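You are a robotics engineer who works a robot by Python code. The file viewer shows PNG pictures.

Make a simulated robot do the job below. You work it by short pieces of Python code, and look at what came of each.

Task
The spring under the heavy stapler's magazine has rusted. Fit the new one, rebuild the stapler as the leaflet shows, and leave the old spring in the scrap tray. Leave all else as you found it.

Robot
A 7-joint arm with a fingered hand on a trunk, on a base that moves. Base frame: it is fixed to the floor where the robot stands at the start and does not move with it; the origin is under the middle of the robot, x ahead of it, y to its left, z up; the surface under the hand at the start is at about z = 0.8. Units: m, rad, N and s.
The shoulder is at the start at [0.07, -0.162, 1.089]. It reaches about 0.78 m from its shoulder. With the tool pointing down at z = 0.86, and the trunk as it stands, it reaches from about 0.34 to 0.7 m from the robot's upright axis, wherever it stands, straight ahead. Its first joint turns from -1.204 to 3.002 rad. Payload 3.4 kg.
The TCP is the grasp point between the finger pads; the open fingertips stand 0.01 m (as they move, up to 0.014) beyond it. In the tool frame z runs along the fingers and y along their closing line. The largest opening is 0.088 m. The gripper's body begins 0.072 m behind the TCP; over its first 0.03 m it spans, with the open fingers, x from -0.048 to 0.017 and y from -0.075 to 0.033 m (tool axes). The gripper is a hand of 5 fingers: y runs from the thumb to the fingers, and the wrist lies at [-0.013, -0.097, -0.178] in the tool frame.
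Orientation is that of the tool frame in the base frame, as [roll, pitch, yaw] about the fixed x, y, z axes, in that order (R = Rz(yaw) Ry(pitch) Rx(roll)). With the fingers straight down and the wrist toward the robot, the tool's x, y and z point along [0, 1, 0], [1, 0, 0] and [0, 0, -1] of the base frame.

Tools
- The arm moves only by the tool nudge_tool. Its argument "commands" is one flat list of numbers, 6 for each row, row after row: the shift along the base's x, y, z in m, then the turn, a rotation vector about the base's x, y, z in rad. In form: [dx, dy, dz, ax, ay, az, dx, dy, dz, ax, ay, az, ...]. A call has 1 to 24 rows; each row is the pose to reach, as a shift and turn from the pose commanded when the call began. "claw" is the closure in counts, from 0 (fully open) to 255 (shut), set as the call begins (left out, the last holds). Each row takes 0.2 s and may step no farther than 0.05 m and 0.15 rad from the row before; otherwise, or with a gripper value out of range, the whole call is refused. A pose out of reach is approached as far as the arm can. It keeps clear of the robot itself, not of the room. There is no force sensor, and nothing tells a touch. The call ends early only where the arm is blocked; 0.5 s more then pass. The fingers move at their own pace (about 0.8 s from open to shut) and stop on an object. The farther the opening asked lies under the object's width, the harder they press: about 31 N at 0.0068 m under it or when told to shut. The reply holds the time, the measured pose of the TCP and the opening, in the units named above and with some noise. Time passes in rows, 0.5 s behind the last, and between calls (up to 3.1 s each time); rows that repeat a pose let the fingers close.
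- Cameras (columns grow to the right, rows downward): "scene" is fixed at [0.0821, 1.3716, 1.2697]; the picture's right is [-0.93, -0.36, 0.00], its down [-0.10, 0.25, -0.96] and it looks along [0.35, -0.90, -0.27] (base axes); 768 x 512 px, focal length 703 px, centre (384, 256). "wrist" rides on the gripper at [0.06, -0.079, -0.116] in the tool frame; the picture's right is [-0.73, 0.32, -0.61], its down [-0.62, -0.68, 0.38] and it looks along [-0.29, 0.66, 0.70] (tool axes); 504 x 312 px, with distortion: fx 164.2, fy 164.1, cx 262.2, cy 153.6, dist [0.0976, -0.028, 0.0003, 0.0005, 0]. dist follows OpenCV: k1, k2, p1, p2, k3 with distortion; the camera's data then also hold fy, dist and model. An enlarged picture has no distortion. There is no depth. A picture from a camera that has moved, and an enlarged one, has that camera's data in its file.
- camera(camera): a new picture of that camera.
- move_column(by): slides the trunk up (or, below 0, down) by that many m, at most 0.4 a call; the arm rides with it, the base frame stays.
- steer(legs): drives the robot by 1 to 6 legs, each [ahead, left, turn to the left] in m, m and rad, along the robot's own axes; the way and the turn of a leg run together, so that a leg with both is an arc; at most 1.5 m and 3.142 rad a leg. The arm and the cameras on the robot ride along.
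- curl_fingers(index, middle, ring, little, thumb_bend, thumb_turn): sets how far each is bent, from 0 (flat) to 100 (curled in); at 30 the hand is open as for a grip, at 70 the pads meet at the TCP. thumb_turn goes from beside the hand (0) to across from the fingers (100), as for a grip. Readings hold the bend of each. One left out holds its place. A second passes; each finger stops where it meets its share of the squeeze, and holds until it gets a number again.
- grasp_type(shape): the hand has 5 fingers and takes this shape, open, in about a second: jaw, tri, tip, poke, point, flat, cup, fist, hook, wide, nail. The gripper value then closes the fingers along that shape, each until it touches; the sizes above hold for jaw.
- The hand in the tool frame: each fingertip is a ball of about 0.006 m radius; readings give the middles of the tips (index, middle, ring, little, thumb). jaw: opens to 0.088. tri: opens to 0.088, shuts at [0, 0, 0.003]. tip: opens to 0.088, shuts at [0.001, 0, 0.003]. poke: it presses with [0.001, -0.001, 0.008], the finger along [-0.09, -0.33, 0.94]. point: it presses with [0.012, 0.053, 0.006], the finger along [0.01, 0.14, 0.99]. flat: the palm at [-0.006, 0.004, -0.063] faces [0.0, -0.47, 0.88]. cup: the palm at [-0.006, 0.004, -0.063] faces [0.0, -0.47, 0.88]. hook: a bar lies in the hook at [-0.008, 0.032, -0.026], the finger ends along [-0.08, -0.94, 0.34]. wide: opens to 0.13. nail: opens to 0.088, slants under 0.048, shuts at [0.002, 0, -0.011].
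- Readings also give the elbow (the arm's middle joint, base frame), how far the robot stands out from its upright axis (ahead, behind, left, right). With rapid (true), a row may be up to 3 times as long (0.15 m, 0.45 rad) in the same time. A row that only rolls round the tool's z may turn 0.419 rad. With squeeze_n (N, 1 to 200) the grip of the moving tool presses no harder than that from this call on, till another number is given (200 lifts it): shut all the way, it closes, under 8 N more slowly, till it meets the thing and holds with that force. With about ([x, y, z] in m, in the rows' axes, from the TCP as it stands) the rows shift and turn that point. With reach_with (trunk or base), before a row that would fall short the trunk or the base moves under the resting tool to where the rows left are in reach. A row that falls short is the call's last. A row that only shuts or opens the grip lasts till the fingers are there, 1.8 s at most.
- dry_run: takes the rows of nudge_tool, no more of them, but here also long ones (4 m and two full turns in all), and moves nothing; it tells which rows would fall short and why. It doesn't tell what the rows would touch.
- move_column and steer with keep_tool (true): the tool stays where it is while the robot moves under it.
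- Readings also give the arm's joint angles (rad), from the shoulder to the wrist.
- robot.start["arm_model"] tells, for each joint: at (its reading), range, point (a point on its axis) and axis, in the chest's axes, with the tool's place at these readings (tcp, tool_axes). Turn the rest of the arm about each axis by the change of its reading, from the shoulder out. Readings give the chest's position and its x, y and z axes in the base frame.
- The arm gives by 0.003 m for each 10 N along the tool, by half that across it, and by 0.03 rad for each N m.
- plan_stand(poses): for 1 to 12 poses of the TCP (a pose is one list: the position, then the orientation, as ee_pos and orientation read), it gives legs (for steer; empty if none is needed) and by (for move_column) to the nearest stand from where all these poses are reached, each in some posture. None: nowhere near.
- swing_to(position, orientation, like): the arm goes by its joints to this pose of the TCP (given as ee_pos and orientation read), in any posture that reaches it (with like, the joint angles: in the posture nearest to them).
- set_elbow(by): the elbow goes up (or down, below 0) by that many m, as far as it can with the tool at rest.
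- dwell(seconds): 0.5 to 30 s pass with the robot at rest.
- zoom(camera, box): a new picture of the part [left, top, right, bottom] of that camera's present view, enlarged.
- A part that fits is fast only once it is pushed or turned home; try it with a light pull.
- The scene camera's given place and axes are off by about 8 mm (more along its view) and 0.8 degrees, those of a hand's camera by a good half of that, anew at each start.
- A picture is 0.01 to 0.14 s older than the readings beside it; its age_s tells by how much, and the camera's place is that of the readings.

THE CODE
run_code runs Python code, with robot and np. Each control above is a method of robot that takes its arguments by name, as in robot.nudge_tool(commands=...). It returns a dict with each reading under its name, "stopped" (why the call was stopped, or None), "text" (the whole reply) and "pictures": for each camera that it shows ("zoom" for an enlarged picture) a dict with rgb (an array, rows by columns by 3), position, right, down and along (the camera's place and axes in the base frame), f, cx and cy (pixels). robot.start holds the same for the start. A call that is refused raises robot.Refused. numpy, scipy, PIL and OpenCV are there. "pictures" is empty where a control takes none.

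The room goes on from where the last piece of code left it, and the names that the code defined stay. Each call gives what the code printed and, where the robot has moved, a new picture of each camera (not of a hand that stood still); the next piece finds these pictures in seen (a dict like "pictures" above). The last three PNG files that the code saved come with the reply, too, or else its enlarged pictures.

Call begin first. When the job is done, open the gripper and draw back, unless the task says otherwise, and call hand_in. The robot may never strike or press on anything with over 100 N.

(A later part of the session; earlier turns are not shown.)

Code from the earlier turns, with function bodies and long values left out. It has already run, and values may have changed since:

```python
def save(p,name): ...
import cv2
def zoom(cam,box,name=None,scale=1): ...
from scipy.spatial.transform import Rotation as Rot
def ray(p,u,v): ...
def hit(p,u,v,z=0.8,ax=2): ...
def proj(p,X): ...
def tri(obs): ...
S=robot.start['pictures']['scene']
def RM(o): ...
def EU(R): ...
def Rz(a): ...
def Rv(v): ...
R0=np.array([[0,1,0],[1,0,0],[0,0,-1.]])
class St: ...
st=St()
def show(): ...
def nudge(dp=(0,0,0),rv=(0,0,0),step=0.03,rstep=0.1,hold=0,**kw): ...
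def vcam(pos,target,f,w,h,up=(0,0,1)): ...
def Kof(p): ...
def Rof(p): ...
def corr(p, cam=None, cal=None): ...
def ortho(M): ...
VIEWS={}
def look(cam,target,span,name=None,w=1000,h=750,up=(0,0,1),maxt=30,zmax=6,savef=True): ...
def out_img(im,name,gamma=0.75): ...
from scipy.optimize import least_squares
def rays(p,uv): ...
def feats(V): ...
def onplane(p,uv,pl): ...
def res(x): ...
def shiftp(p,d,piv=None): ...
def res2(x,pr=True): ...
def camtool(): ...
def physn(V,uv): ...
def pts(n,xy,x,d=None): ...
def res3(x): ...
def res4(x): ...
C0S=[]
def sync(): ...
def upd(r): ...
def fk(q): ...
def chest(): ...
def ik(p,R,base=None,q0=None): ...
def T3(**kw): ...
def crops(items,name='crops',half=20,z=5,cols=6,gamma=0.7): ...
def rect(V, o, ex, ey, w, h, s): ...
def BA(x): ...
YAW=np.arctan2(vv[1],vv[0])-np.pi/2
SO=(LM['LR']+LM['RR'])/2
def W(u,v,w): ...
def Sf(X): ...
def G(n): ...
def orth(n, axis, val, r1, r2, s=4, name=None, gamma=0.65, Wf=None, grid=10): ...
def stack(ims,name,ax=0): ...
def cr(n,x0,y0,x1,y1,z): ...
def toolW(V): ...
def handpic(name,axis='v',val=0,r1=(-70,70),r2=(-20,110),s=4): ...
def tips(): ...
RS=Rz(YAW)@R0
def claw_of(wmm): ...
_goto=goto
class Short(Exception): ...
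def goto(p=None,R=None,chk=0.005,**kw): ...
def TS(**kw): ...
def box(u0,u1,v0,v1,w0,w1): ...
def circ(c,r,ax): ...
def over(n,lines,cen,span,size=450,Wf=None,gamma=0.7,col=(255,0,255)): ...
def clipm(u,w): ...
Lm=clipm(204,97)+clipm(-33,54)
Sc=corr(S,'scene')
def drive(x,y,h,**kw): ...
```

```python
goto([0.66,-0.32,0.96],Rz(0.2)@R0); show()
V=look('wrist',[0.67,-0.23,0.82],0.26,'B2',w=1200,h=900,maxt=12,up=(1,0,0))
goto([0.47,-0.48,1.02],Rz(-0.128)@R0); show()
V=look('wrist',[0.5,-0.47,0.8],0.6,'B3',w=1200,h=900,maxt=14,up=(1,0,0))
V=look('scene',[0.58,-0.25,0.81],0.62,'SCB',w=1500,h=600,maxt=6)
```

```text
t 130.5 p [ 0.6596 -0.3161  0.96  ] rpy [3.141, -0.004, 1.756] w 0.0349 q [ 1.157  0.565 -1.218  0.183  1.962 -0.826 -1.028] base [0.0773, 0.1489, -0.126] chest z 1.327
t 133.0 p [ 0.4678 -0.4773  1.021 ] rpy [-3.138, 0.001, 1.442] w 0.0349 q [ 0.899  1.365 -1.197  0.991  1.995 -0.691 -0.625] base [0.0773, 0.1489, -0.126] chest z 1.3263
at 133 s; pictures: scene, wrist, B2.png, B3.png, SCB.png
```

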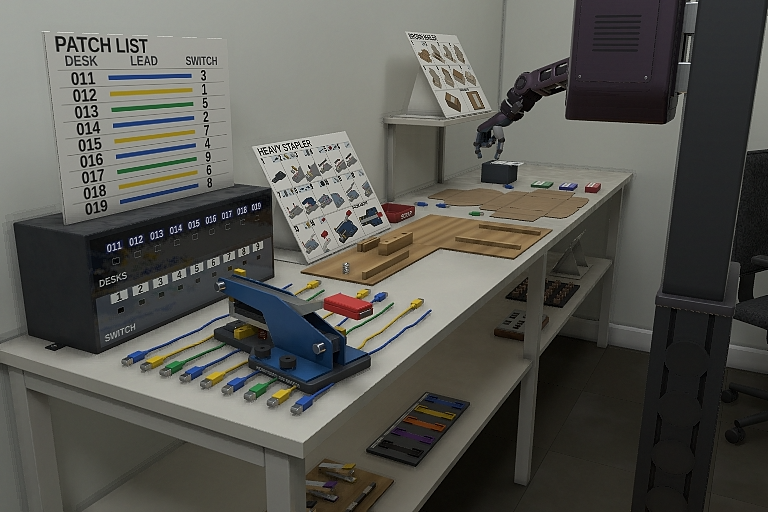

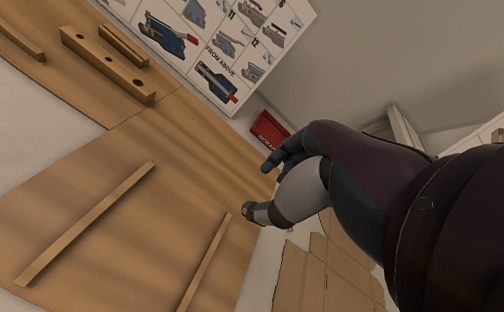

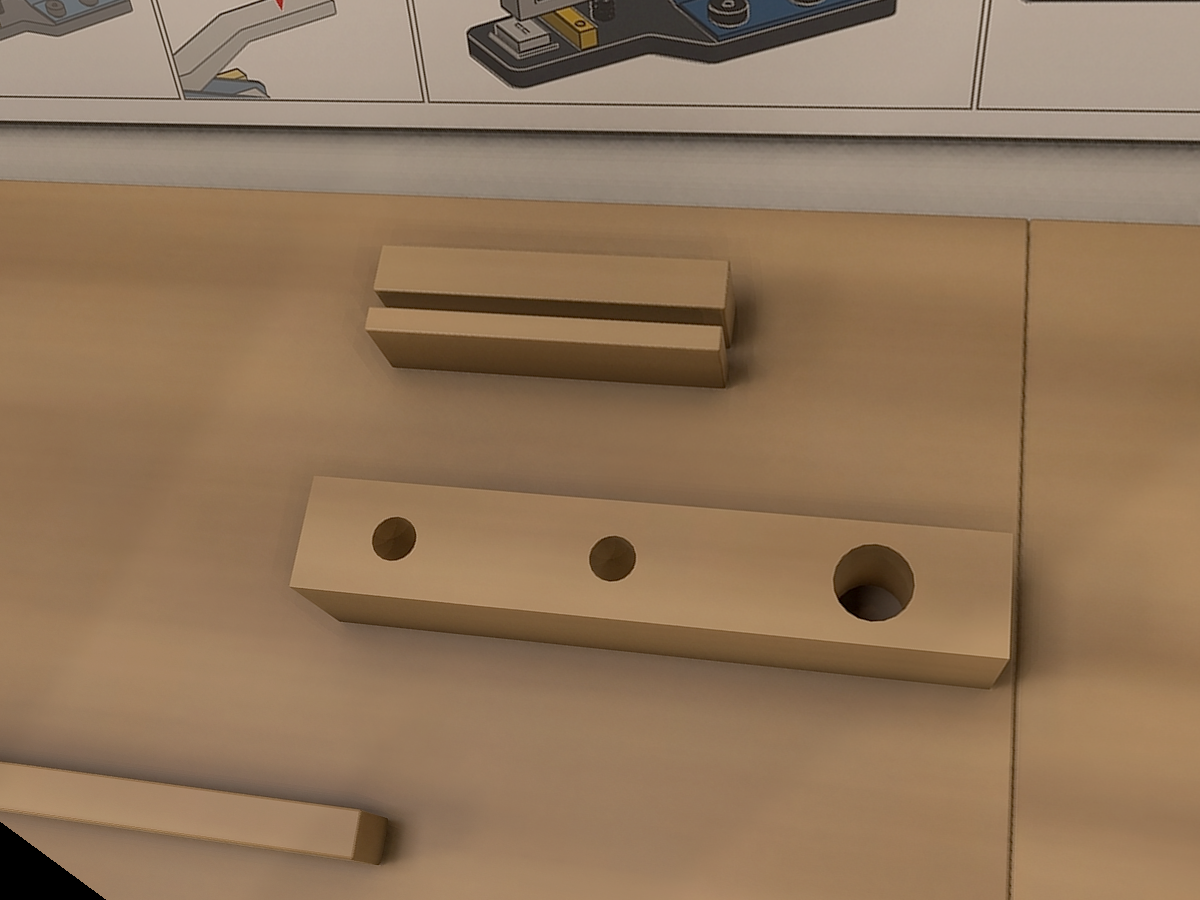

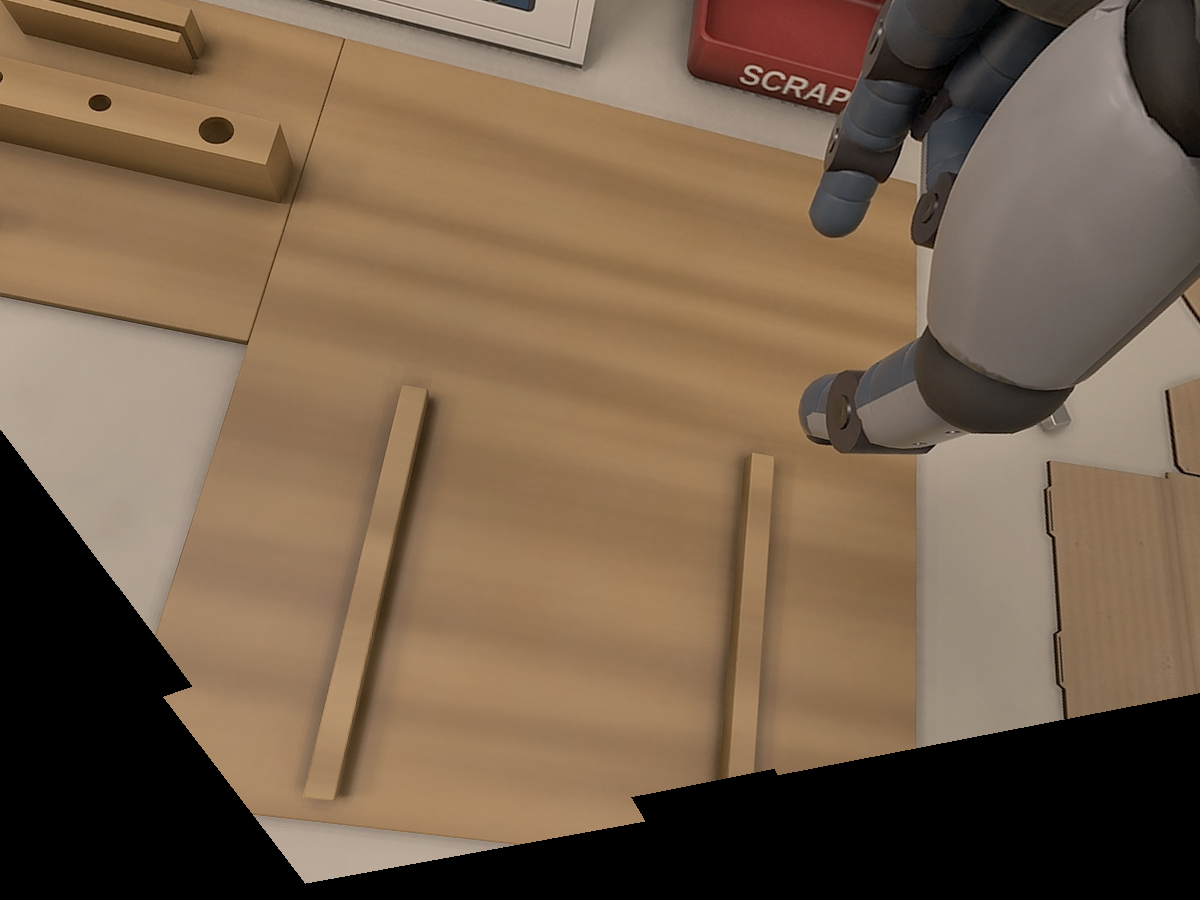

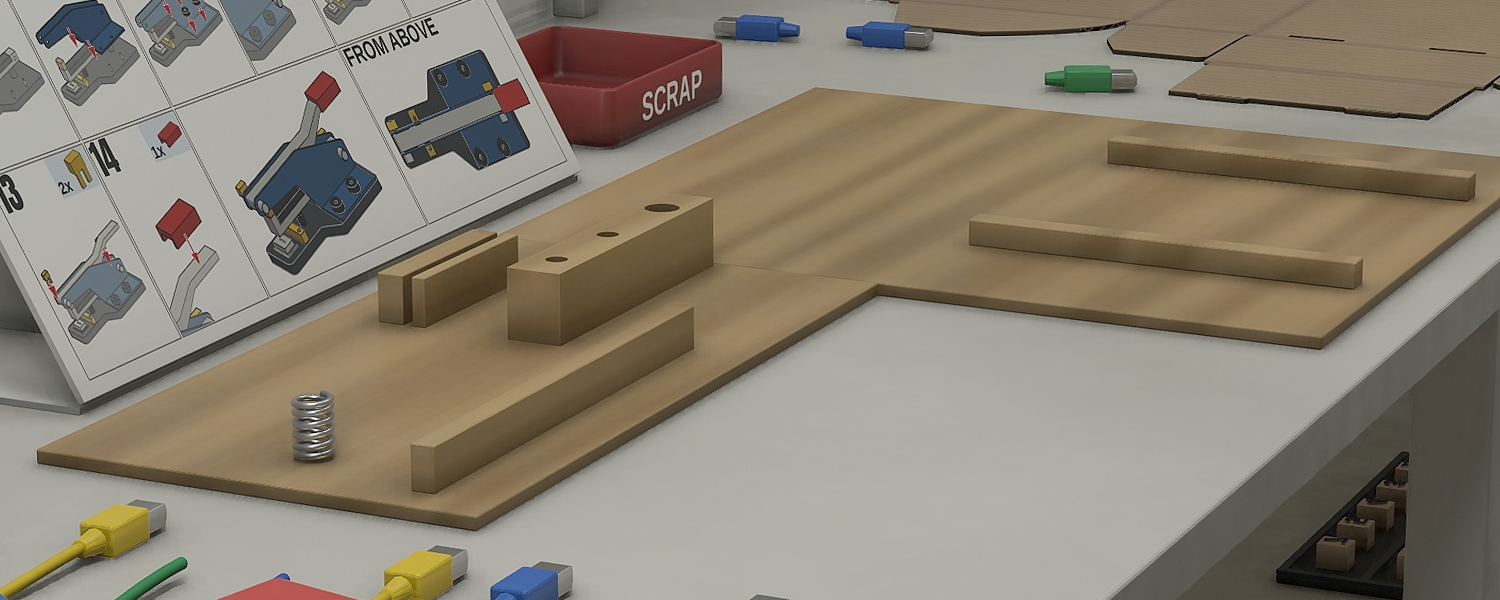

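```python
BO=dict(
 h1=dict(B1=(901,408),B2=(394,539),SCB=(556,259),b0=(517,447)),h2=dict(B2=(612.5,558),B3=(100,102),SCB=(607,234),b0=(602,476)),h3=dict(B2=(874,583),B3=(216,130),SCB=(661.5,208),b0=(701,510)),
 blk_fl=dict(B1=(828,374.5),B2=(316,476),SCB=(507,267)),blk_nl=dict(B1=(836,451),B2=(290,586),SCB=(560,274)),blk_nr=dict(B2=(1008,658),B3=(266,164),SCB=(713,198)),
 blk_nlb=dict(B1=(821,485),B2=(340,621),SCB=(559,346)),
 sl_fl=dict(B1=(801,220),B2=(382,245),SCB=(378,273)),sl_l1=dict(B1=(803.5,251),B2=(374,291),SCB=(402,277)),sl_l2=dict(B1=(805,262),B2=(370,307),SCB=(412,278)),sl_nl=dict(B1=(806.5,278),B2=(365,330),SCB=(425,280)),
 sl_nr=dict(B1=(1058,267),B2=(719,349),SCB=(517,235)),sl_r1=dict(B1=(1053,240),B2=(724,308)),sl_r2=dict(B1=(1056,252),B2=(722,326)),
 spr=dict(B1=(246,451),SCB=(313,397),b0=(208,351)),
 r0_fl=dict(B1=(162,636),SCB=(411,446)),r0_nl=dict(B1=(157,669),SCB=(435,448)),r0_nr=dict(B1=(921,631),B2=(352,859),SCB=(693,306)),
 r1_fl=dict(B3=(402,386),SCB=(969,219)),r1_nl=dict(B3=(304,796),SCB=(1354,262)),r1_nr=dict(B3=(333,799),SCB=(1363,257)),r2_fl=dict(B3=(751,453),SCB=(1108,140)),r2_fr=dict(B3=(774,456),SCB=(1117,135)),
 bd_fl=dict(B1=(201,219),SCB=(37,451),b0=(279,250)),bd_in=dict(B3=(248,341),SCB=(877,284),b0=(696,729)),bd_fr=dict(B3=(917,183),SCB=(815,88)))
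BL={}
for k,o in BO.items():
    BL[k],e=tri([(G(vn),*uv) for vn,uv in o.items()]); print(k,BL[k],np.round(np.array(e)*1000,1))
d=BL['bd_fl']-BL['bd_fr']; BY=np.arctan2(d[1],d[0])-np.pi/2; print(BY)
BOg=BL['h1'].copy(); BOg[2]=0.8
def Wb(a,b,c): return BOg+Rz(BY)@np.array([a,b,c])/1000.
def Bf(X): return (np.array(X)-BOg)@Rz(BY)*1000
for k in BL: print(k,Bf(BL[k]).round(1))
Sv=G('SCB')
for uv in ((612,88),(722,41),(556,27),(1468,178),(1321,343),(474,517)): print(Bf(hit(Sv,*uv,0.83)).round(0),Bf(hit(Sv,*uv,0.816)).round(0),Bf(hit(Sv,*uv,0.804)).round(0))
```

```text
h1 [ 0.6447 -0.1908  0.8374] [0.3 1.6 1.4 0.2]
h2 [ 0.6384 -0.2353  0.8376] [1.7 0.4 1.5 0.3]
h3 [ 0.6313 -0.2847  0.8374] [1.8 0.6 1.5 0.2]
blk_fl [ 0.6591 -0.1731  0.8373] [0.6 1.6 1.4]
blk_nl [ 0.6355 -0.1694  0.8372] [0.7 1.8 1.6]
blk_nr [ 0.6163 -0.3079  0.8374] [1.8 0.3 1.9]
blk_nlb [ 0.6359 -0.1697  0.8073] [0.4 1.4 1.1]
sl_fl [ 0.7181 -0.181   0.8285] [0.4 1.6 1.5]
sl_l1 [ 0.7069 -0.1794  0.8279] [0.7 1.5 1.3]
sl_l2 [ 0.7026 -0.1788  0.8281] [0.7 1.6 1.6]
sl_nl [ 0.6969 -0.178   0.828 ] [0.8 1.7 1.8]
sl_nr [ 0.6863 -0.2569  0.8281] [0.7 1.8 1.6]
sl_r1 [ 0.6972 -0.2585  0.8275] [0.9 0.9]
sl_r2 [ 0.6928 -0.2579  0.8275] [1. 1.]
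spr [ 0.6698 -0.0035  0.8295] [0.8 0.4 0.9]
r0_fl [0.621  0.0239 0.8239] [0.3 0.3]
r0_nl [0.6117 0.0249 0.8244] [0.6 0.6]
r0_nr [ 0.5838 -0.182   0.8247] [0.4 1.5 1.4]
r1_fl [ 0.519  -0.3741  0.8192] [0.4 0.4]
r1_nl [ 0.3471 -0.3505  0.819 ] [0.9 0.9]
r1_nr [ 0.3454 -0.3613  0.8185] [1.2 1.2]
r2_fl [ 0.4955 -0.5423  0.819 ] [1.1 1.1]
r2_fr [ 0.4943 -0.5543  0.8189] [1.5 1.5]
bd_fl [0.7714 0.018  0.8063] [0.3 0.1 0.3]
bd_in [ 0.541  -0.302   0.8068] [0.3 1.2 0.9]
bd_fr [ 0.6758 -0.6646  0.8075] [1.8 1.8]
-0.13916066115697645
h1 [ 0.   0.  37.4]
h2 [  0.  -45.   37.6]
h3 [ -0.2 -94.9  37.4]
blk_fl [11.9 19.5 37.3]
blk_nl [-12.   19.9  37.2]
blk_nr [ -11.9 -119.9   37.4]
blk_nlb [-11.6  19.6   7.3]
sl_fl [71.4 19.9 28.5]
sl_l1 [60.1 19.9 27.9]
sl_l2 [55.8 19.9 28.1]
sl_nl [49.9 19.9 28. ]
sl_nr [ 50.4 -59.8  28.1]
sl_r1 [ 61.4 -59.8  27.5]
sl_r2 [ 57.  -59.8  27.5]
spr [ -1.1 189.   29.5]
r0_fl [-53.2 209.3  23.9]
r0_nl [-62.5 209.1  24.4]
r0_nr [-61.5   0.3  24.7]
r1_fl [ -99.1 -199.    19.2]
r1_nl [-272.5 -199.4   19. ]
r1_nr [-272.7 -210.4   18.5]
r2_fl [ -98.9 -368.8   19. ]
r2_fr [ -98.5 -380.9   18.9]
bd_fl [ 96.6 224.3   6.3]
bd_in [ -87.2 -124.5    6.8]
bd_fr [  96.6 -465.     7.5]
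[ 140. -325.   30.] [ 169. -382.   16.] [ 194. -431.    4.]
[ 140. -449.   30.] [ 169. -509.   16.] [ 194. -562.    4.]
[ 233. -444.   30.] [ 265. -505.   16.] [ 293. -557.    4.]
[-287. -322.   30.] [-271. -378.   16.] [-258. -427.    4.]
[-311.  -37.   30.] [-296.  -85.   16.] [-283. -126.    4.]
[-122.  287.   30.] [-101.  250.   16.] [-83. 218.   4.]
at 133 s; pictures: none, as the robot has not moved
```

```python
def bundle(O,free,sig=None,fixed={},verbose=True):
    keys=[k for k in O if k not in fixed]; base={vn:(corr(VIEWS[vn]) if vn in free else G(vn)) for o in O.values() for vn in o}
    sig=sig or {}
    def f(x):
        P=dict(base)
        for i,n in enumerate(free): P[n]=shiftp(base[n],x[6*i:6*i+6])
        X=dict(zip(keys,x[6*len(free):].reshape(-1,3))); X.update(fixed)
        r=[(proj(P[vn],X[k])[0]-uv) for k in O for vn,uv in O[k].items()]
        pr=[x[6*i:6*i+6]/np.repeat(sig.get(n,(0.0015,0.0008)),3) for i,n in enumerate(free)]
        return np.concatenate(r+pr)
    X0=np.array([tri([(base[v],*uv) for v,uv in O[k].items()])[0] for k in keys])
    s=least_squares(f,np.r_[np.zeros(6*len(free)),X0.ravel()],x_scale=0.01)
    if verbose:
        print('chi2',2*s.cost,len(s.fun)-len(s.x))
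        for i,n in enumerate(free): print(n,(s.x[6*i:6*i+6]*1000).round(2))
    for i,n in enumerate(free): VIEWS[n]['adj']=s.x[6*i:6*i+6].copy()
    return dict(zip(keys,s.x[6*len(free):].reshape(-1,3)))
BL=bundle(BO,['B1','B2','B3','b0','SCB'],sig=dict(SCB=(0.0008,0.0005),B2=(0.003,0.003)))
d=BL['bd_fl']-BL['bd_fr']; BY=np.arctan2(d[1],d[0])-np.pi/2; print(BY); BOg=BL['h1'].copy(); BOg[2]=0.8; print(BOg)
for k in BL: print(k,Bf(BL[k]).round(1))
print(np.array(C0S).mean(0),np.array(C0S).std(0),len(C0S))
```

```text
chi2 34.53826478922239 64
B1 [ 0.66 -0.28 -0.88  0.32 -0.    0.01]
B2 [ 0.32 -0.05 -1.51 -1.52  0.49 -0.82]
B3 [ 0.58  0.68 -1.3   0.04 -0.07 -0.2 ]
b0 [ 0.96 -0.19 -0.87 -0.29  0.02  0.66]
SCB [ 0.02  0.12  1.11  0.02  0.01 -0.16]
-0.13802702123806188
[ 0.6449 -0.1903  0.8   ]
h1 [ 0.  0. 37.]
h2 [  0.1 -44.9  36.9]
h3 [ -0.2 -95.   36.8]
blk_fl [11.9 19.5 36.8]
blk_nl [-11.9  19.9  36.7]
blk_nr [ -12.  -119.8   36.7]
blk_nlb [-11.7  19.7   7. ]
sl_fl [71.6 19.8 27.9]
sl_l1 [60.3 19.8 27.2]
sl_l2 [56.  19.8 27.4]
sl_nl [50.2 19.9 27.3]
sl_nr [ 50.5 -59.9  27.4]
sl_r1 [ 60.1 -60.   27.8]
sl_r2 [ 55.8 -60.   27.8]
spr [ -0.2 189.5  29.3]
r0_fl [-52.1 209.6  23.5]
r0_nl [-61.4 209.3  24. ]
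r0_nr [-61.6   0.4  24.5]
r1_fl [ -98.4 -199.    18.6]
r1_nl [-272.1 -199.1   18.9]
r1_nr [-272.3 -210.1   18.5]
r2_fl [ -98.5 -369.1   18.4]
r2_fr [ -98.1 -381.2   18.3]
bd_fl [ 97.9 224.5   5.9]
bd_in [ -86.8 -124.5    6.2]
bd_fr [  97.9 -466.8    5.9]
[ 0.059  -0.0786 -0.1164 -0.0003  0.0023  0.0006] [0.0009 0.0012 0.0005 0.0013 0.0014 0.0014] 64
at 133 s; pictures: none, as the robot has not moved
```

```python
Uv,Vv,Wv=Rz(YAW).T
def lean(a,R=None): return Rv(Uv*(-a))@(RS if R is None else R)   # a>0: the hand leans to the stapler's left (+v)
print(Sf(SO+lean(0.5)@[0,0,-0.1]))
RB=Rz(BY)@R0; Av,Bv,_=Rz(BY).T
def xedge(y): return 0.441+(y-0.66)*0.1271
def evalstand(base,poses):
    out=[]
    for p,R in poses:
        best=None
        for q0 in ([1.3,1.0,-1.3,1.4,1.2,-1.0,0.4],[1.3,0.9,-1.4,1.0,2.0,-1.0,-1.2]):
            q,e,m=ik(p,R,base,q0); m=min(m,q[3]-0.35) if e<0.1 else -e
            if best is None or m>best: best=m
        out.append(round(float(best),2))
    return out
P1=[(W(204,-22,112),RS),(W(204,-22,190),RS),(W(-33,-22,68),lean(-0.4)),(W(204,22,97),lean(0.78)),(W(204,90,97),lean(0.78)),(W(-33,22,54),lean(0.78)),(W(-33,90,54),lean(0.78))]
P2=[(W(12,0,103),Rz(1.57)@RS),(W(12,0,190),Rz(1.57)@RS),(W(110,0,53),Rz(1.57)@RS),(W(240,0,65),Rz(1.57)@RS),(W(240,0,190),Rz(1.57)@RS)]
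for y in (0.5,0.65,0.8):
    for z in (1.2,1.32):
        base=(xedge(y)-0.30,y,-0.13,z); print(np.round(base,2),evalstand(base,P1),evalstand(base,P2))
for y in (0.2,0.35):
    for z in (1.2,1.32):
        for h in (-0.13,0.4):
            base=(xedge(y)-0.30,y,h,z); print(np.round(base,2),evalstand(base,P2))
```

```text
[ 0.     47.9426 87.7583]
[ 0.12  0.5  -0.13  1.2 ] [0.31, 0.3, 0.0, 0.0, -4.47, -5.05, -8.47] [0.53, 0.44, 0.59, -0.4, 0.26]
[ 0.12  0.5  -0.13  1.32] [0.37, 0.32, 0.4, -3.57, -7.31, -5.5, -8.38] [0.66, 0.58, 0.66, -4.16, -0.29]
[ 0.14  0.65 -0.13  1.2 ] [0.39, 0.34, 0.09, 0.08, 0.04, -3.57, -1.52] [0.54, 0.45, 0.5, -1.64, -0.03]
[ 0.14  0.65 -0.13  1.32] [0.51, 0.42, 0.47, 0.15, -1.8, -5.16, 0.0] [0.7, 0.59, 0.52, -5.27, -1.53]
[ 0.16  0.8  -0.13  1.2 ] [0.55, 0.45, 0.36, 0.14, 0.12, -6.94, -5.88] [0.42, 0.28, 0.28, -5.86, -4.42]
[ 0.16  0.8  -0.13  1.32] [0.7, 0.61, 0.72, 0.27, 0.23, 0.3, -4.11] [0.49, 0.45, -0.34, -9.23, -5.76]
[ 0.08  0.2  -0.13  1.2 ] [0.1, 0.12, -1.25, -7.63, -5.91]
[0.08 0.2  0.4  1.2 ] [0.53, 0.5, 0.64, -0.14, 0.39]
[ 0.08  0.2  -0.13  1.32] [-0.11, 0.09, -5.0, -11.28, -7.52]
[0.08 0.2  0.4  1.32] [0.64, 0.55, 0.47, -3.98, -0.05]
[ 0.1   0.35 -0.13  1.2 ] [0.55, 0.54, 0.54, -2.46, -0.73]
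[0.1  0.35 0.4  1.2 ] [0.39, 0.31, 0.68, 0.57, 0.46]
[ 0.1   0.35 -0.13  1.32] [0.56, 0.56, 0.36, -6.21, -2.35]
[0.1  0.35 0.4  1.32] [0.67, 0.45, 0.86, 0.07, 0.57]
at 133 s; pictures: none, as the robot has not moved
```

```python
P1=[(W(204,-22,112),RS),(W(204,-22,190),RS),(W(-33,-22,68),lean(-0.4)),(W(204,22,97),lean(0.52)),(W(204,85,97),lean(0.52)),(W(-33,22,54),lean(0.52)),(W(-33,85,54),lean(0.52))]
for base in [(0.16,0.8,-0.13,1.32),(0.18,0.8,-0.35,1.32),(0.18,0.8,-0.35,1.26),(0.19,0.86,-0.35,1.3),(0.17,0.74,-0.35,1.28),(0.19,0.86,-0.6,1.3)]:
    print(base,evalstand(base,P1))
def leanB(a,az): return Rz(BY+az)@Rv([-a,0,0])@R0
P3=[(Wb(62,0,36),leanB(0,1.57)),(Wb(62,-40,36),leanB(-0.4,1.57)),(Wb(54,0,36),leanB(0,-1.57)),(Wb(0,0,57),leanB(-1.05,-0.8)),(Wb(0,-45,57),leanB(-1.05,-0.8)),(Wb(0,0,57),leanB(-1.05,-0.3)),(Wb(0,0,110),leanB(-1.05,-0.3))]
for y in (-0.35,-0.15,0.05,0.2):
    for h,z in ((-0.13,1.2),(-0.13,1.3),(0.35,1.25)):
        base=(xedge(y)-0.29,y,h,z); print(np.round(base,2),evalstand(base,P3))
```

```text
(0.16, 0.8, -0.13, 1.32) [0.71, 0.61, 0.71, 0.38, 0.33, -0.6, -1.04]
(0.18, 0.8, -0.35, 1.32) [0.61, 0.59, 0.73, 0.4, 0.36, 0.31, -0.77]
(0.18, 0.8, -0.35, 1.26) [0.61, 0.52, 0.54, 0.31, 0.27, -1.48, -1.45]
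(0.19, 0.86, -0.35, 1.3) [0.47, 0.62, 0.82, 0.46, 0.39, 0.0, -0.2]
(0.17, 0.74, -0.35, 1.28) [0.57, 0.48, 0.48, 0.27, 0.25, -1.99, -1.16]
(0.19, 0.86, -0.6, 1.3) [-0.66, 0.33, 0.93, -0.56, -0.94, 0.3, 0.26]
[ 0.02 -0.35 -0.13  1.2 ] [-10.3, -14.04, -17.72, 0.0, 0.15, 0.23, 0.3]
[ 0.02 -0.35 -0.13  1.3 ] [-13.46, -17.01, -19.78, -4.24, -1.56, -2.18, 0.13]
[ 0.02 -0.35  0.35  1.25] [-5.11, -9.18, -11.25, 0.34, 0.4, 0.5, 0.57]
[ 0.05 -0.15 -0.13  1.2 ] [-5.03, -10.35, -7.51, 0.45, 0.51, 0.66, 0.71]
[ 0.05 -0.15 -0.13  1.3 ] [-8.24, -13.35, -10.49, 0.41, 0.5, 0.6, 0.62]
[ 0.05 -0.15  0.35  1.25] [-0.86, -6.47, -2.54, 0.5, 0.3, 0.46, 0.77]
[ 0.07  0.05 -0.13  1.2 ] [-5.09, -11.49, -2.48, 0.69, 0.75, 0.99, 1.01]
[ 0.07  0.05 -0.13  1.3 ] [-8.21, -14.34, -5.77, 0.48, 0.59, 0.48, 0.79]
[0.07 0.05 0.35 1.25] [-2.39, -8.93, 0.13, 0.4, 0.51, 0.9, 0.93]
[ 0.09  0.2  -0.13  1.2 ] [-8.54, -15.42, -2.23, 1.01, 0.91, 0.49, 0.61]
[ 0.09  0.2  -0.13  1.3 ] [-11.46, -17.98, -5.6, 0.56, 0.34, -2.25, 0.1]
[0.09 0.2  0.35 1.25] [-6.98, -13.82, 0.2, 0.74, 0.79, 0.33, 0.59]
at 133 s; pictures: none, as the robot has not moved
```

```python
P4=[(Wb(53,0,34),leanB(-0.45,-1.57)),(Wb(53,-40,34),leanB(-0.45,-1.57)),(Wb(53,-20,100),leanB(-0.45,-1.57))]
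for y in (-0.1,0.05,0.2):
    for h,z in ((-0.13,1.25),(0.2,1.25),(0.2,1.33),(0.5,1.28)):
        base=(xedge(y)-0.29,y,h,z); print(np.round(base,2),evalstand(base,P4))
P5=[(W(204,-22,112),lean(-0.45)),(W(204,-22,190),lean(-0.45)),(W(-33,-22,68),lean(-0.45)),(W(-33,-60,160),lean(-0.45))]
for y in (0.45,0.6,0.75):
    for h,z in ((-0.13,1.25),(0.2,1.25)):
        base=(xedge(y)-0.29,y,h,z); print(np.round(base,2),evalstand(base,P5))
print(st.r['stands out'])
```

```text
[ 0.05 -0.1  -0.13  1.25] [-2.73, -1.43, 0.02]
[ 0.05 -0.1   0.2   1.25] [0.13, 0.16, 0.04]
[ 0.05 -0.1   0.2   1.33] [-2.03, -0.88, 0.17]
[ 0.05 -0.1   0.5   1.28] [0.24, 0.27, -0.33]
[ 0.07  0.05 -0.13  1.25] [0.21, 0.25, 0.13]
[0.07 0.05 0.2  1.25] [0.27, 0.32, 0.04]
[0.07 0.05 0.2  1.33] [0.26, 0.31, 0.32]
[0.07 0.05 0.5  1.28] [0.06, 0.1, 0.0]
[ 0.09  0.2  -0.13  1.25] [0.31, 0.22, 0.24]
[0.09 0.2  0.2  1.25] [0.21, 0.26, 0.2]
[0.09 0.2  0.2  1.33] [0.18, -0.11, 0.47]
[0.09 0.2  0.5  1.28] [0.51, 0.51, 0.24]
[ 0.12  0.45 -0.13  1.25] [0.49, 0.44, 0.21, -0.95]
[0.12 0.45 0.2  1.25] [0.46, 0.4, 0.18, -4.39]
[ 0.14  0.6  -0.13  1.25] [0.67, 0.58, 0.2, -1.7]
[0.14 0.6  0.2  1.25] [0.76, 0.62, 0.11, -3.66]
[ 0.16  0.75 -0.13  1.25] [0.88, 0.74, 0.38, 0.22]
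[0.16 0.75 0.2  1.25] [1.08, 0.94, 0.36, 0.23]
[0.503, 0.261, 0.261, 0.639]
at 133 s; pictures: none, as the robot has not moved
```

```python
def column(z,keep=True):
    d=z-st.r['chest position'][2]
    if abs(d)>0.008: upd(robot.move_column(by=float(d),keep_tool=keep))
def carry(R=None,z=1.02,rel=(0.48,-0.27)):
    bx,by,bh=st.r['robot x, y, heading']; p=np.array([bx,by,0])+Rz(bh)@np.array([rel[0],rel[1],z])
    return goto(p,R)
def tcp(X,R,off=(0,0,0.003)): return np.array(X)-R@np.array(off)
def sshow(F=None):
    F=F or Sf; t=np.array(st.r['fingertips']); T=[F(st.p+st.R@x).round(1) for x in t[[0,1,4]]]
    print('tcp',F(st.p).round(1),'idx',T[0],'mid',T[1],'th',T[2],'w',round(st.w*1000,1),'q',st.q.round(2))
carry(Rz(-0.128)@R0); column(1.30)
drive(0.155,0.74,-0.13); show()
Rc=lean(-0.45)
goto(tcp(W(204,-22.5,190),Rc),Rc); nudge(claw=claw_of(32))
goto(tcp(W(204,-22.5,130),Rc),Rc,it=2); sshow()
def tipl(V,F=None,idx=(0,4)):
    F=F or Sf; p,R=V['tool']; out=[]
    for i in idx:
        c=p+R@V['tips'][i]; d=c-G(V)['position']; a=np.cross(d,[0.1,0.2,1]); a/=np.linalg.norm(a); b_=np.cross(d,a); b_/=np.linalg.norm(b_)
        out.append([tuple(F(c+0.006*(np.cos(t)*a+np.sin(t)*b_))) for t in np.linspace(0,2*np.pi,25)])
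    return out
def clipm(u,w): return box(u-10,u+10,-27,-17,w+6.3,w+18.3)+box(u-9,u-3.3,-19.8,-17.2,w-7,w+6.3)+box(u+3.3,u+9,-19.8,-17.2,w-7,w+6.3)
def pinm(u,w,dv=0): return circ((u,-28+dv,w),2.6,'v')+circ((u,28+dv,w),7.5,'v')+circ((u,16+dv,w),7.5,'v')
def both(cen,span,lines=[],name='o1',size=700,Wf=None,F=None,idx=(0,4),tag='',mt=6):
    Wf=Wf or W; ims=[]
    for cam in ('wrist','scene'):
        V=look(cam,Wf(*cen),span/1000*1.02,cam+tag,w=size,h=size,maxt=mt,savef=False)
        ims.append(over(cam+tag,lines+(tipl(V,F,idx) if idx else []),cen,span,size,Wf))
    stack(ims,name,1)
both((204,-20,112),90,clipm(204,97)+pinm(204,97))
```

```text
t 140.6 p [0.5943 0.4068 1.0192] rpy [3.139, -0.002, 1.437] w 0.0349 q [ 1.03   1.257 -1.311  2.054  0.764 -1.004  0.998] base [0.1582, 0.7377, -0.133] chest z 1.3006
tcp [203.6 -23.8 133.9] idx [223.9 -22.8 131. ] mid [200.7 -46.6 165.9] th [180.8 -23.  131.9] w 33.0 q [ 0.92  0.96 -1.28  1.23  1.36 -0.46  0.6 ]
at 144 s; pictures: scene, wrist, o1.png
```

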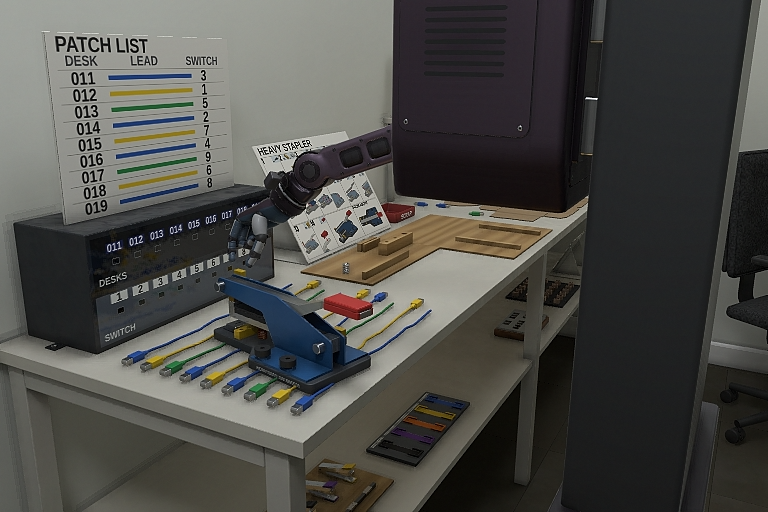

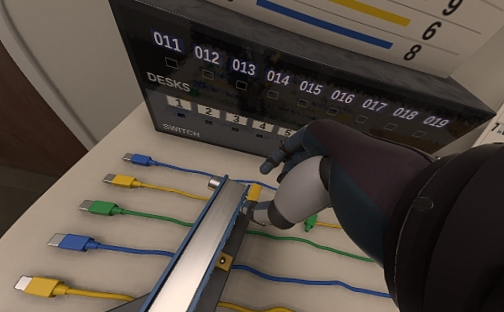

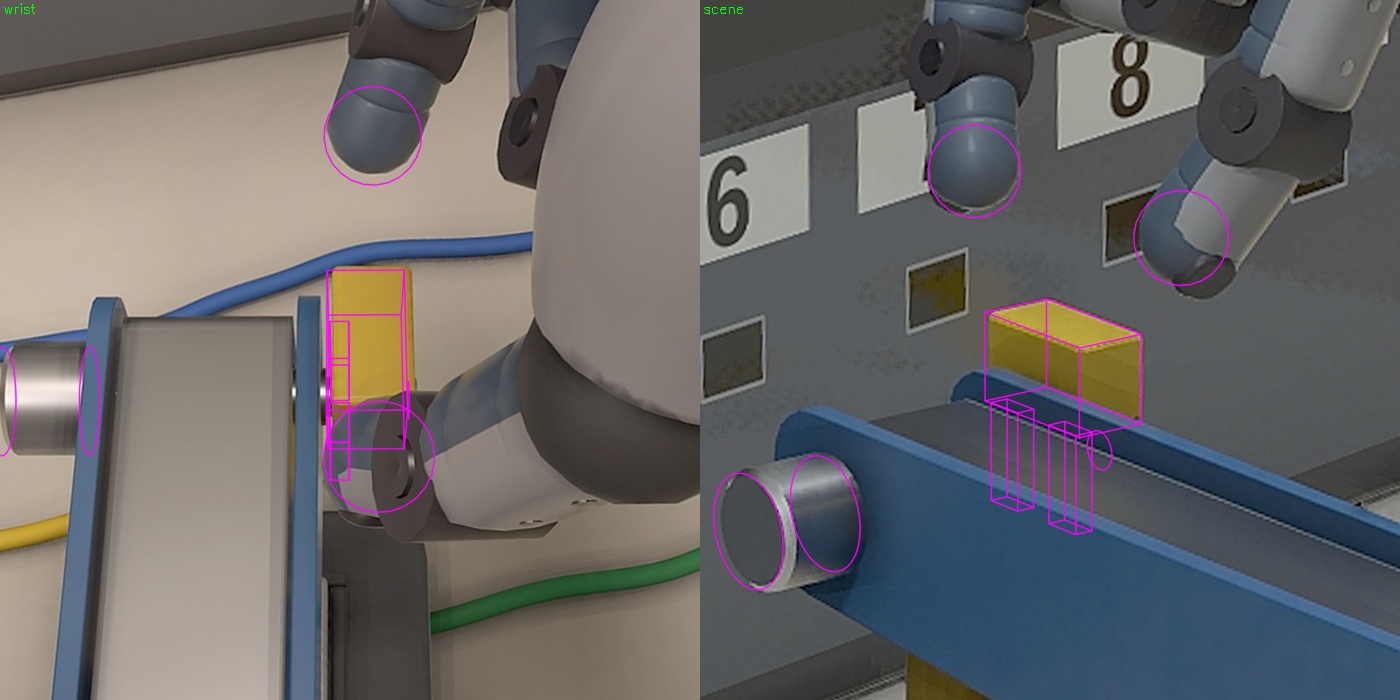

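```python
goto(tcp(W(204,-22.3,110.3),Rc),Rc,step=0.006,it=2); sshow()
nudge(claw=255,squeeze_n=12,hold=3); sshow()
both((204,-20,108),70,clipm(204,97))
```

```text
tcp [205.3 -22.4 111.7] idx [225.6 -21.3 108.7] mid [202.5 -45.4 143.6] th [182.5 -21.6 109.8] w 33.0 q [ 0.89  0.91 -1.27  1.15  1.42 -0.42  0.51]
tcp [205.1 -23.1 112.5] idx [217.7 -21.4 110.4] mid [203.3 -50.6 153. ] th [191.2 -22.4 111. ] w 16.4 q [ 0.89  0.91 -1.27  1.15  1.42 -0.42  0.51]
at 149 s; pictures: scene, wrist, o1.png
```

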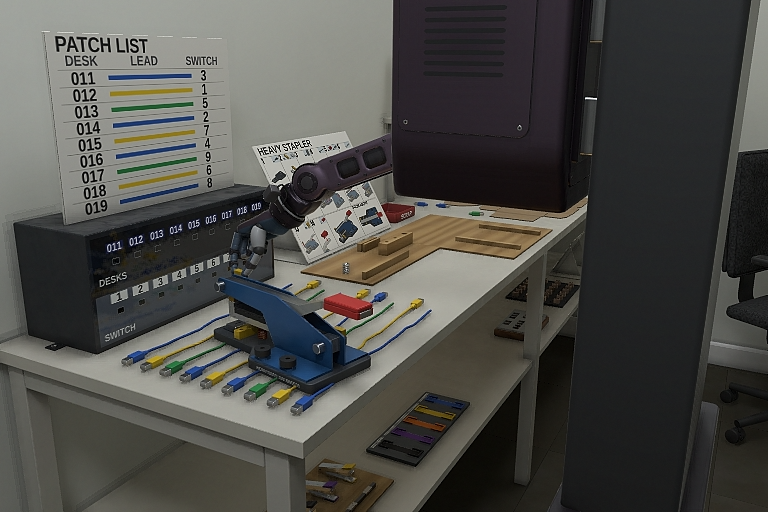

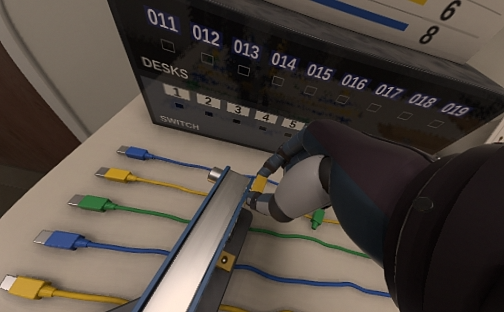

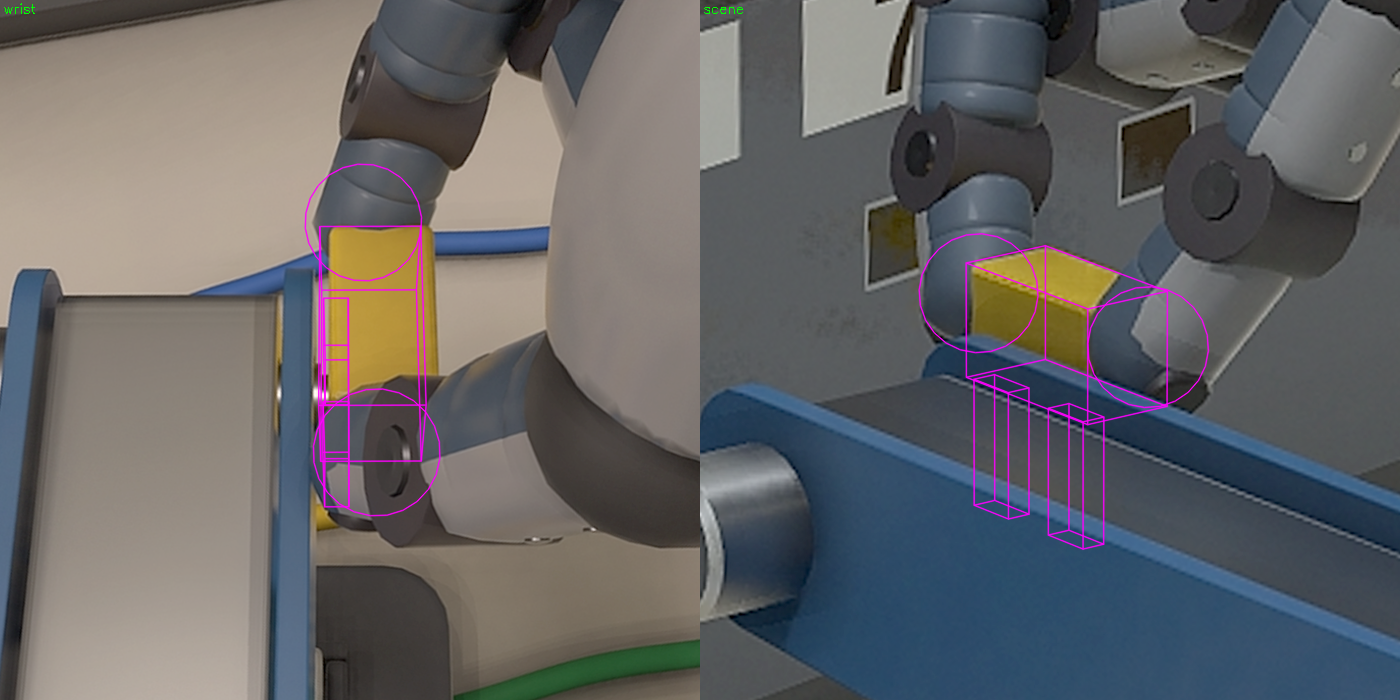

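```python
TEACH={}
TEACH['clipF']=(st.p.copy(),st.R.copy()); VIEWS['T_clipF_w']=VIEWS['wrist']; VIEWS['T_clipF_s']=VIEWS['scene']
for i in range(3):
    nudge([0,0,0.002],step=0.001); sshow()
both((204,-20,112),70,clipm(204,97+6))
```

```text
tcp [204.2 -23.  114.3] idx [216.8 -21.2 112.2] mid [202.3 -50.4 154.8] th [190.4 -21.6 113. ] w 16.3 q [ 0.9   0.92 -1.27  1.16  1.41 -0.42  0.52]
tcp [204.8 -23.5 116.5] idx [217.4 -21.7 114.4] mid [202.9 -50.9 157. ] th [191.  -22.1 115.2] w 16.3 q [ 0.9   0.92 -1.27  1.16  1.4  -0.43  0.52]
tcp [204.1 -23.6 118.8] idx [216.7 -21.9 116.7] mid [202.3 -51.1 159.3] th [190.3 -22.3 117.5] w 16.3 q [ 0.9   0.92 -1.27  1.17  1.4  -0.43  0.53]
at 151 s; pictures: scene, wrist, o1.png
```

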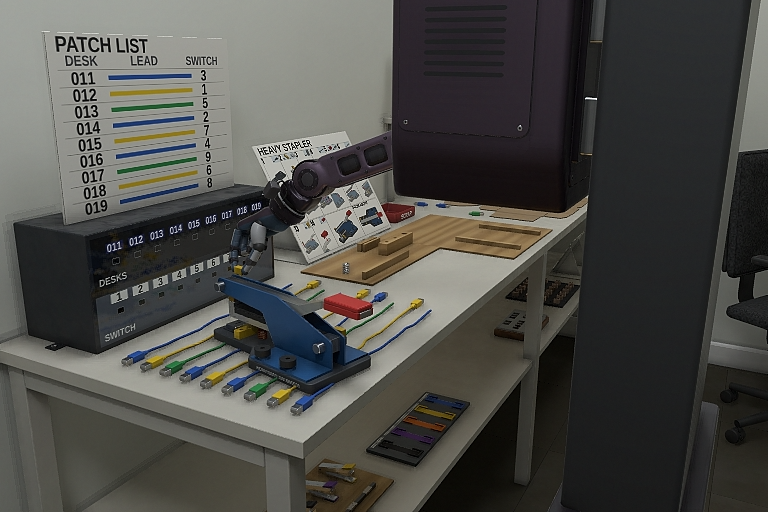

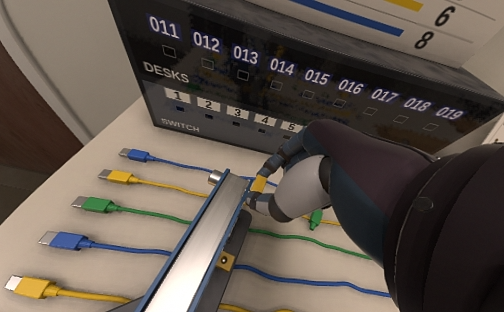

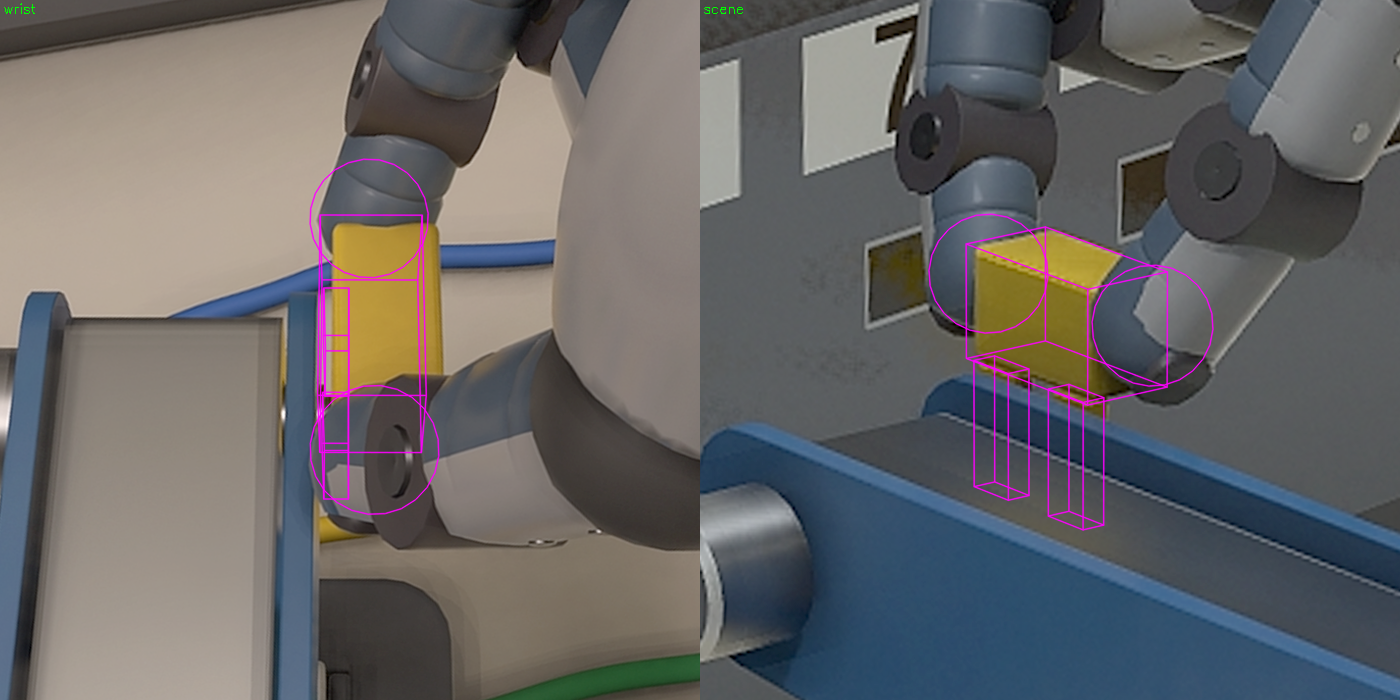

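```python
nudge([0,0,0.012],step=0.002); sshow()
both((204,-20,118),70,clipm(204,97+18),tag='_cF18')
nudge([0,0,0.022],step=0.004); sshow()
both((204,-20,140),70,clipm(204,97+40),name='o2')
```

```text
tcp [204.  -23.2 131.5] idx [216.6 -21.4 129.5] mid [202.1 -50.6 172.1] th [190.2 -21.8 130.2] w 16.3 q [ 0.92  0.95 -1.26  1.21  1.37 -0.46  0.58]
tcp [203.9 -22.6 151.2] idx [216.5 -20.8 149.2] mid [202.1 -50.1 191.7] th [190.1 -21.2 150. ] w 16.3 q [ 0.94  0.98 -1.25  1.27  1.34 -0.5   0.63]
at 155 s; pictures: scene, wrist, o1.png, o2.png
```

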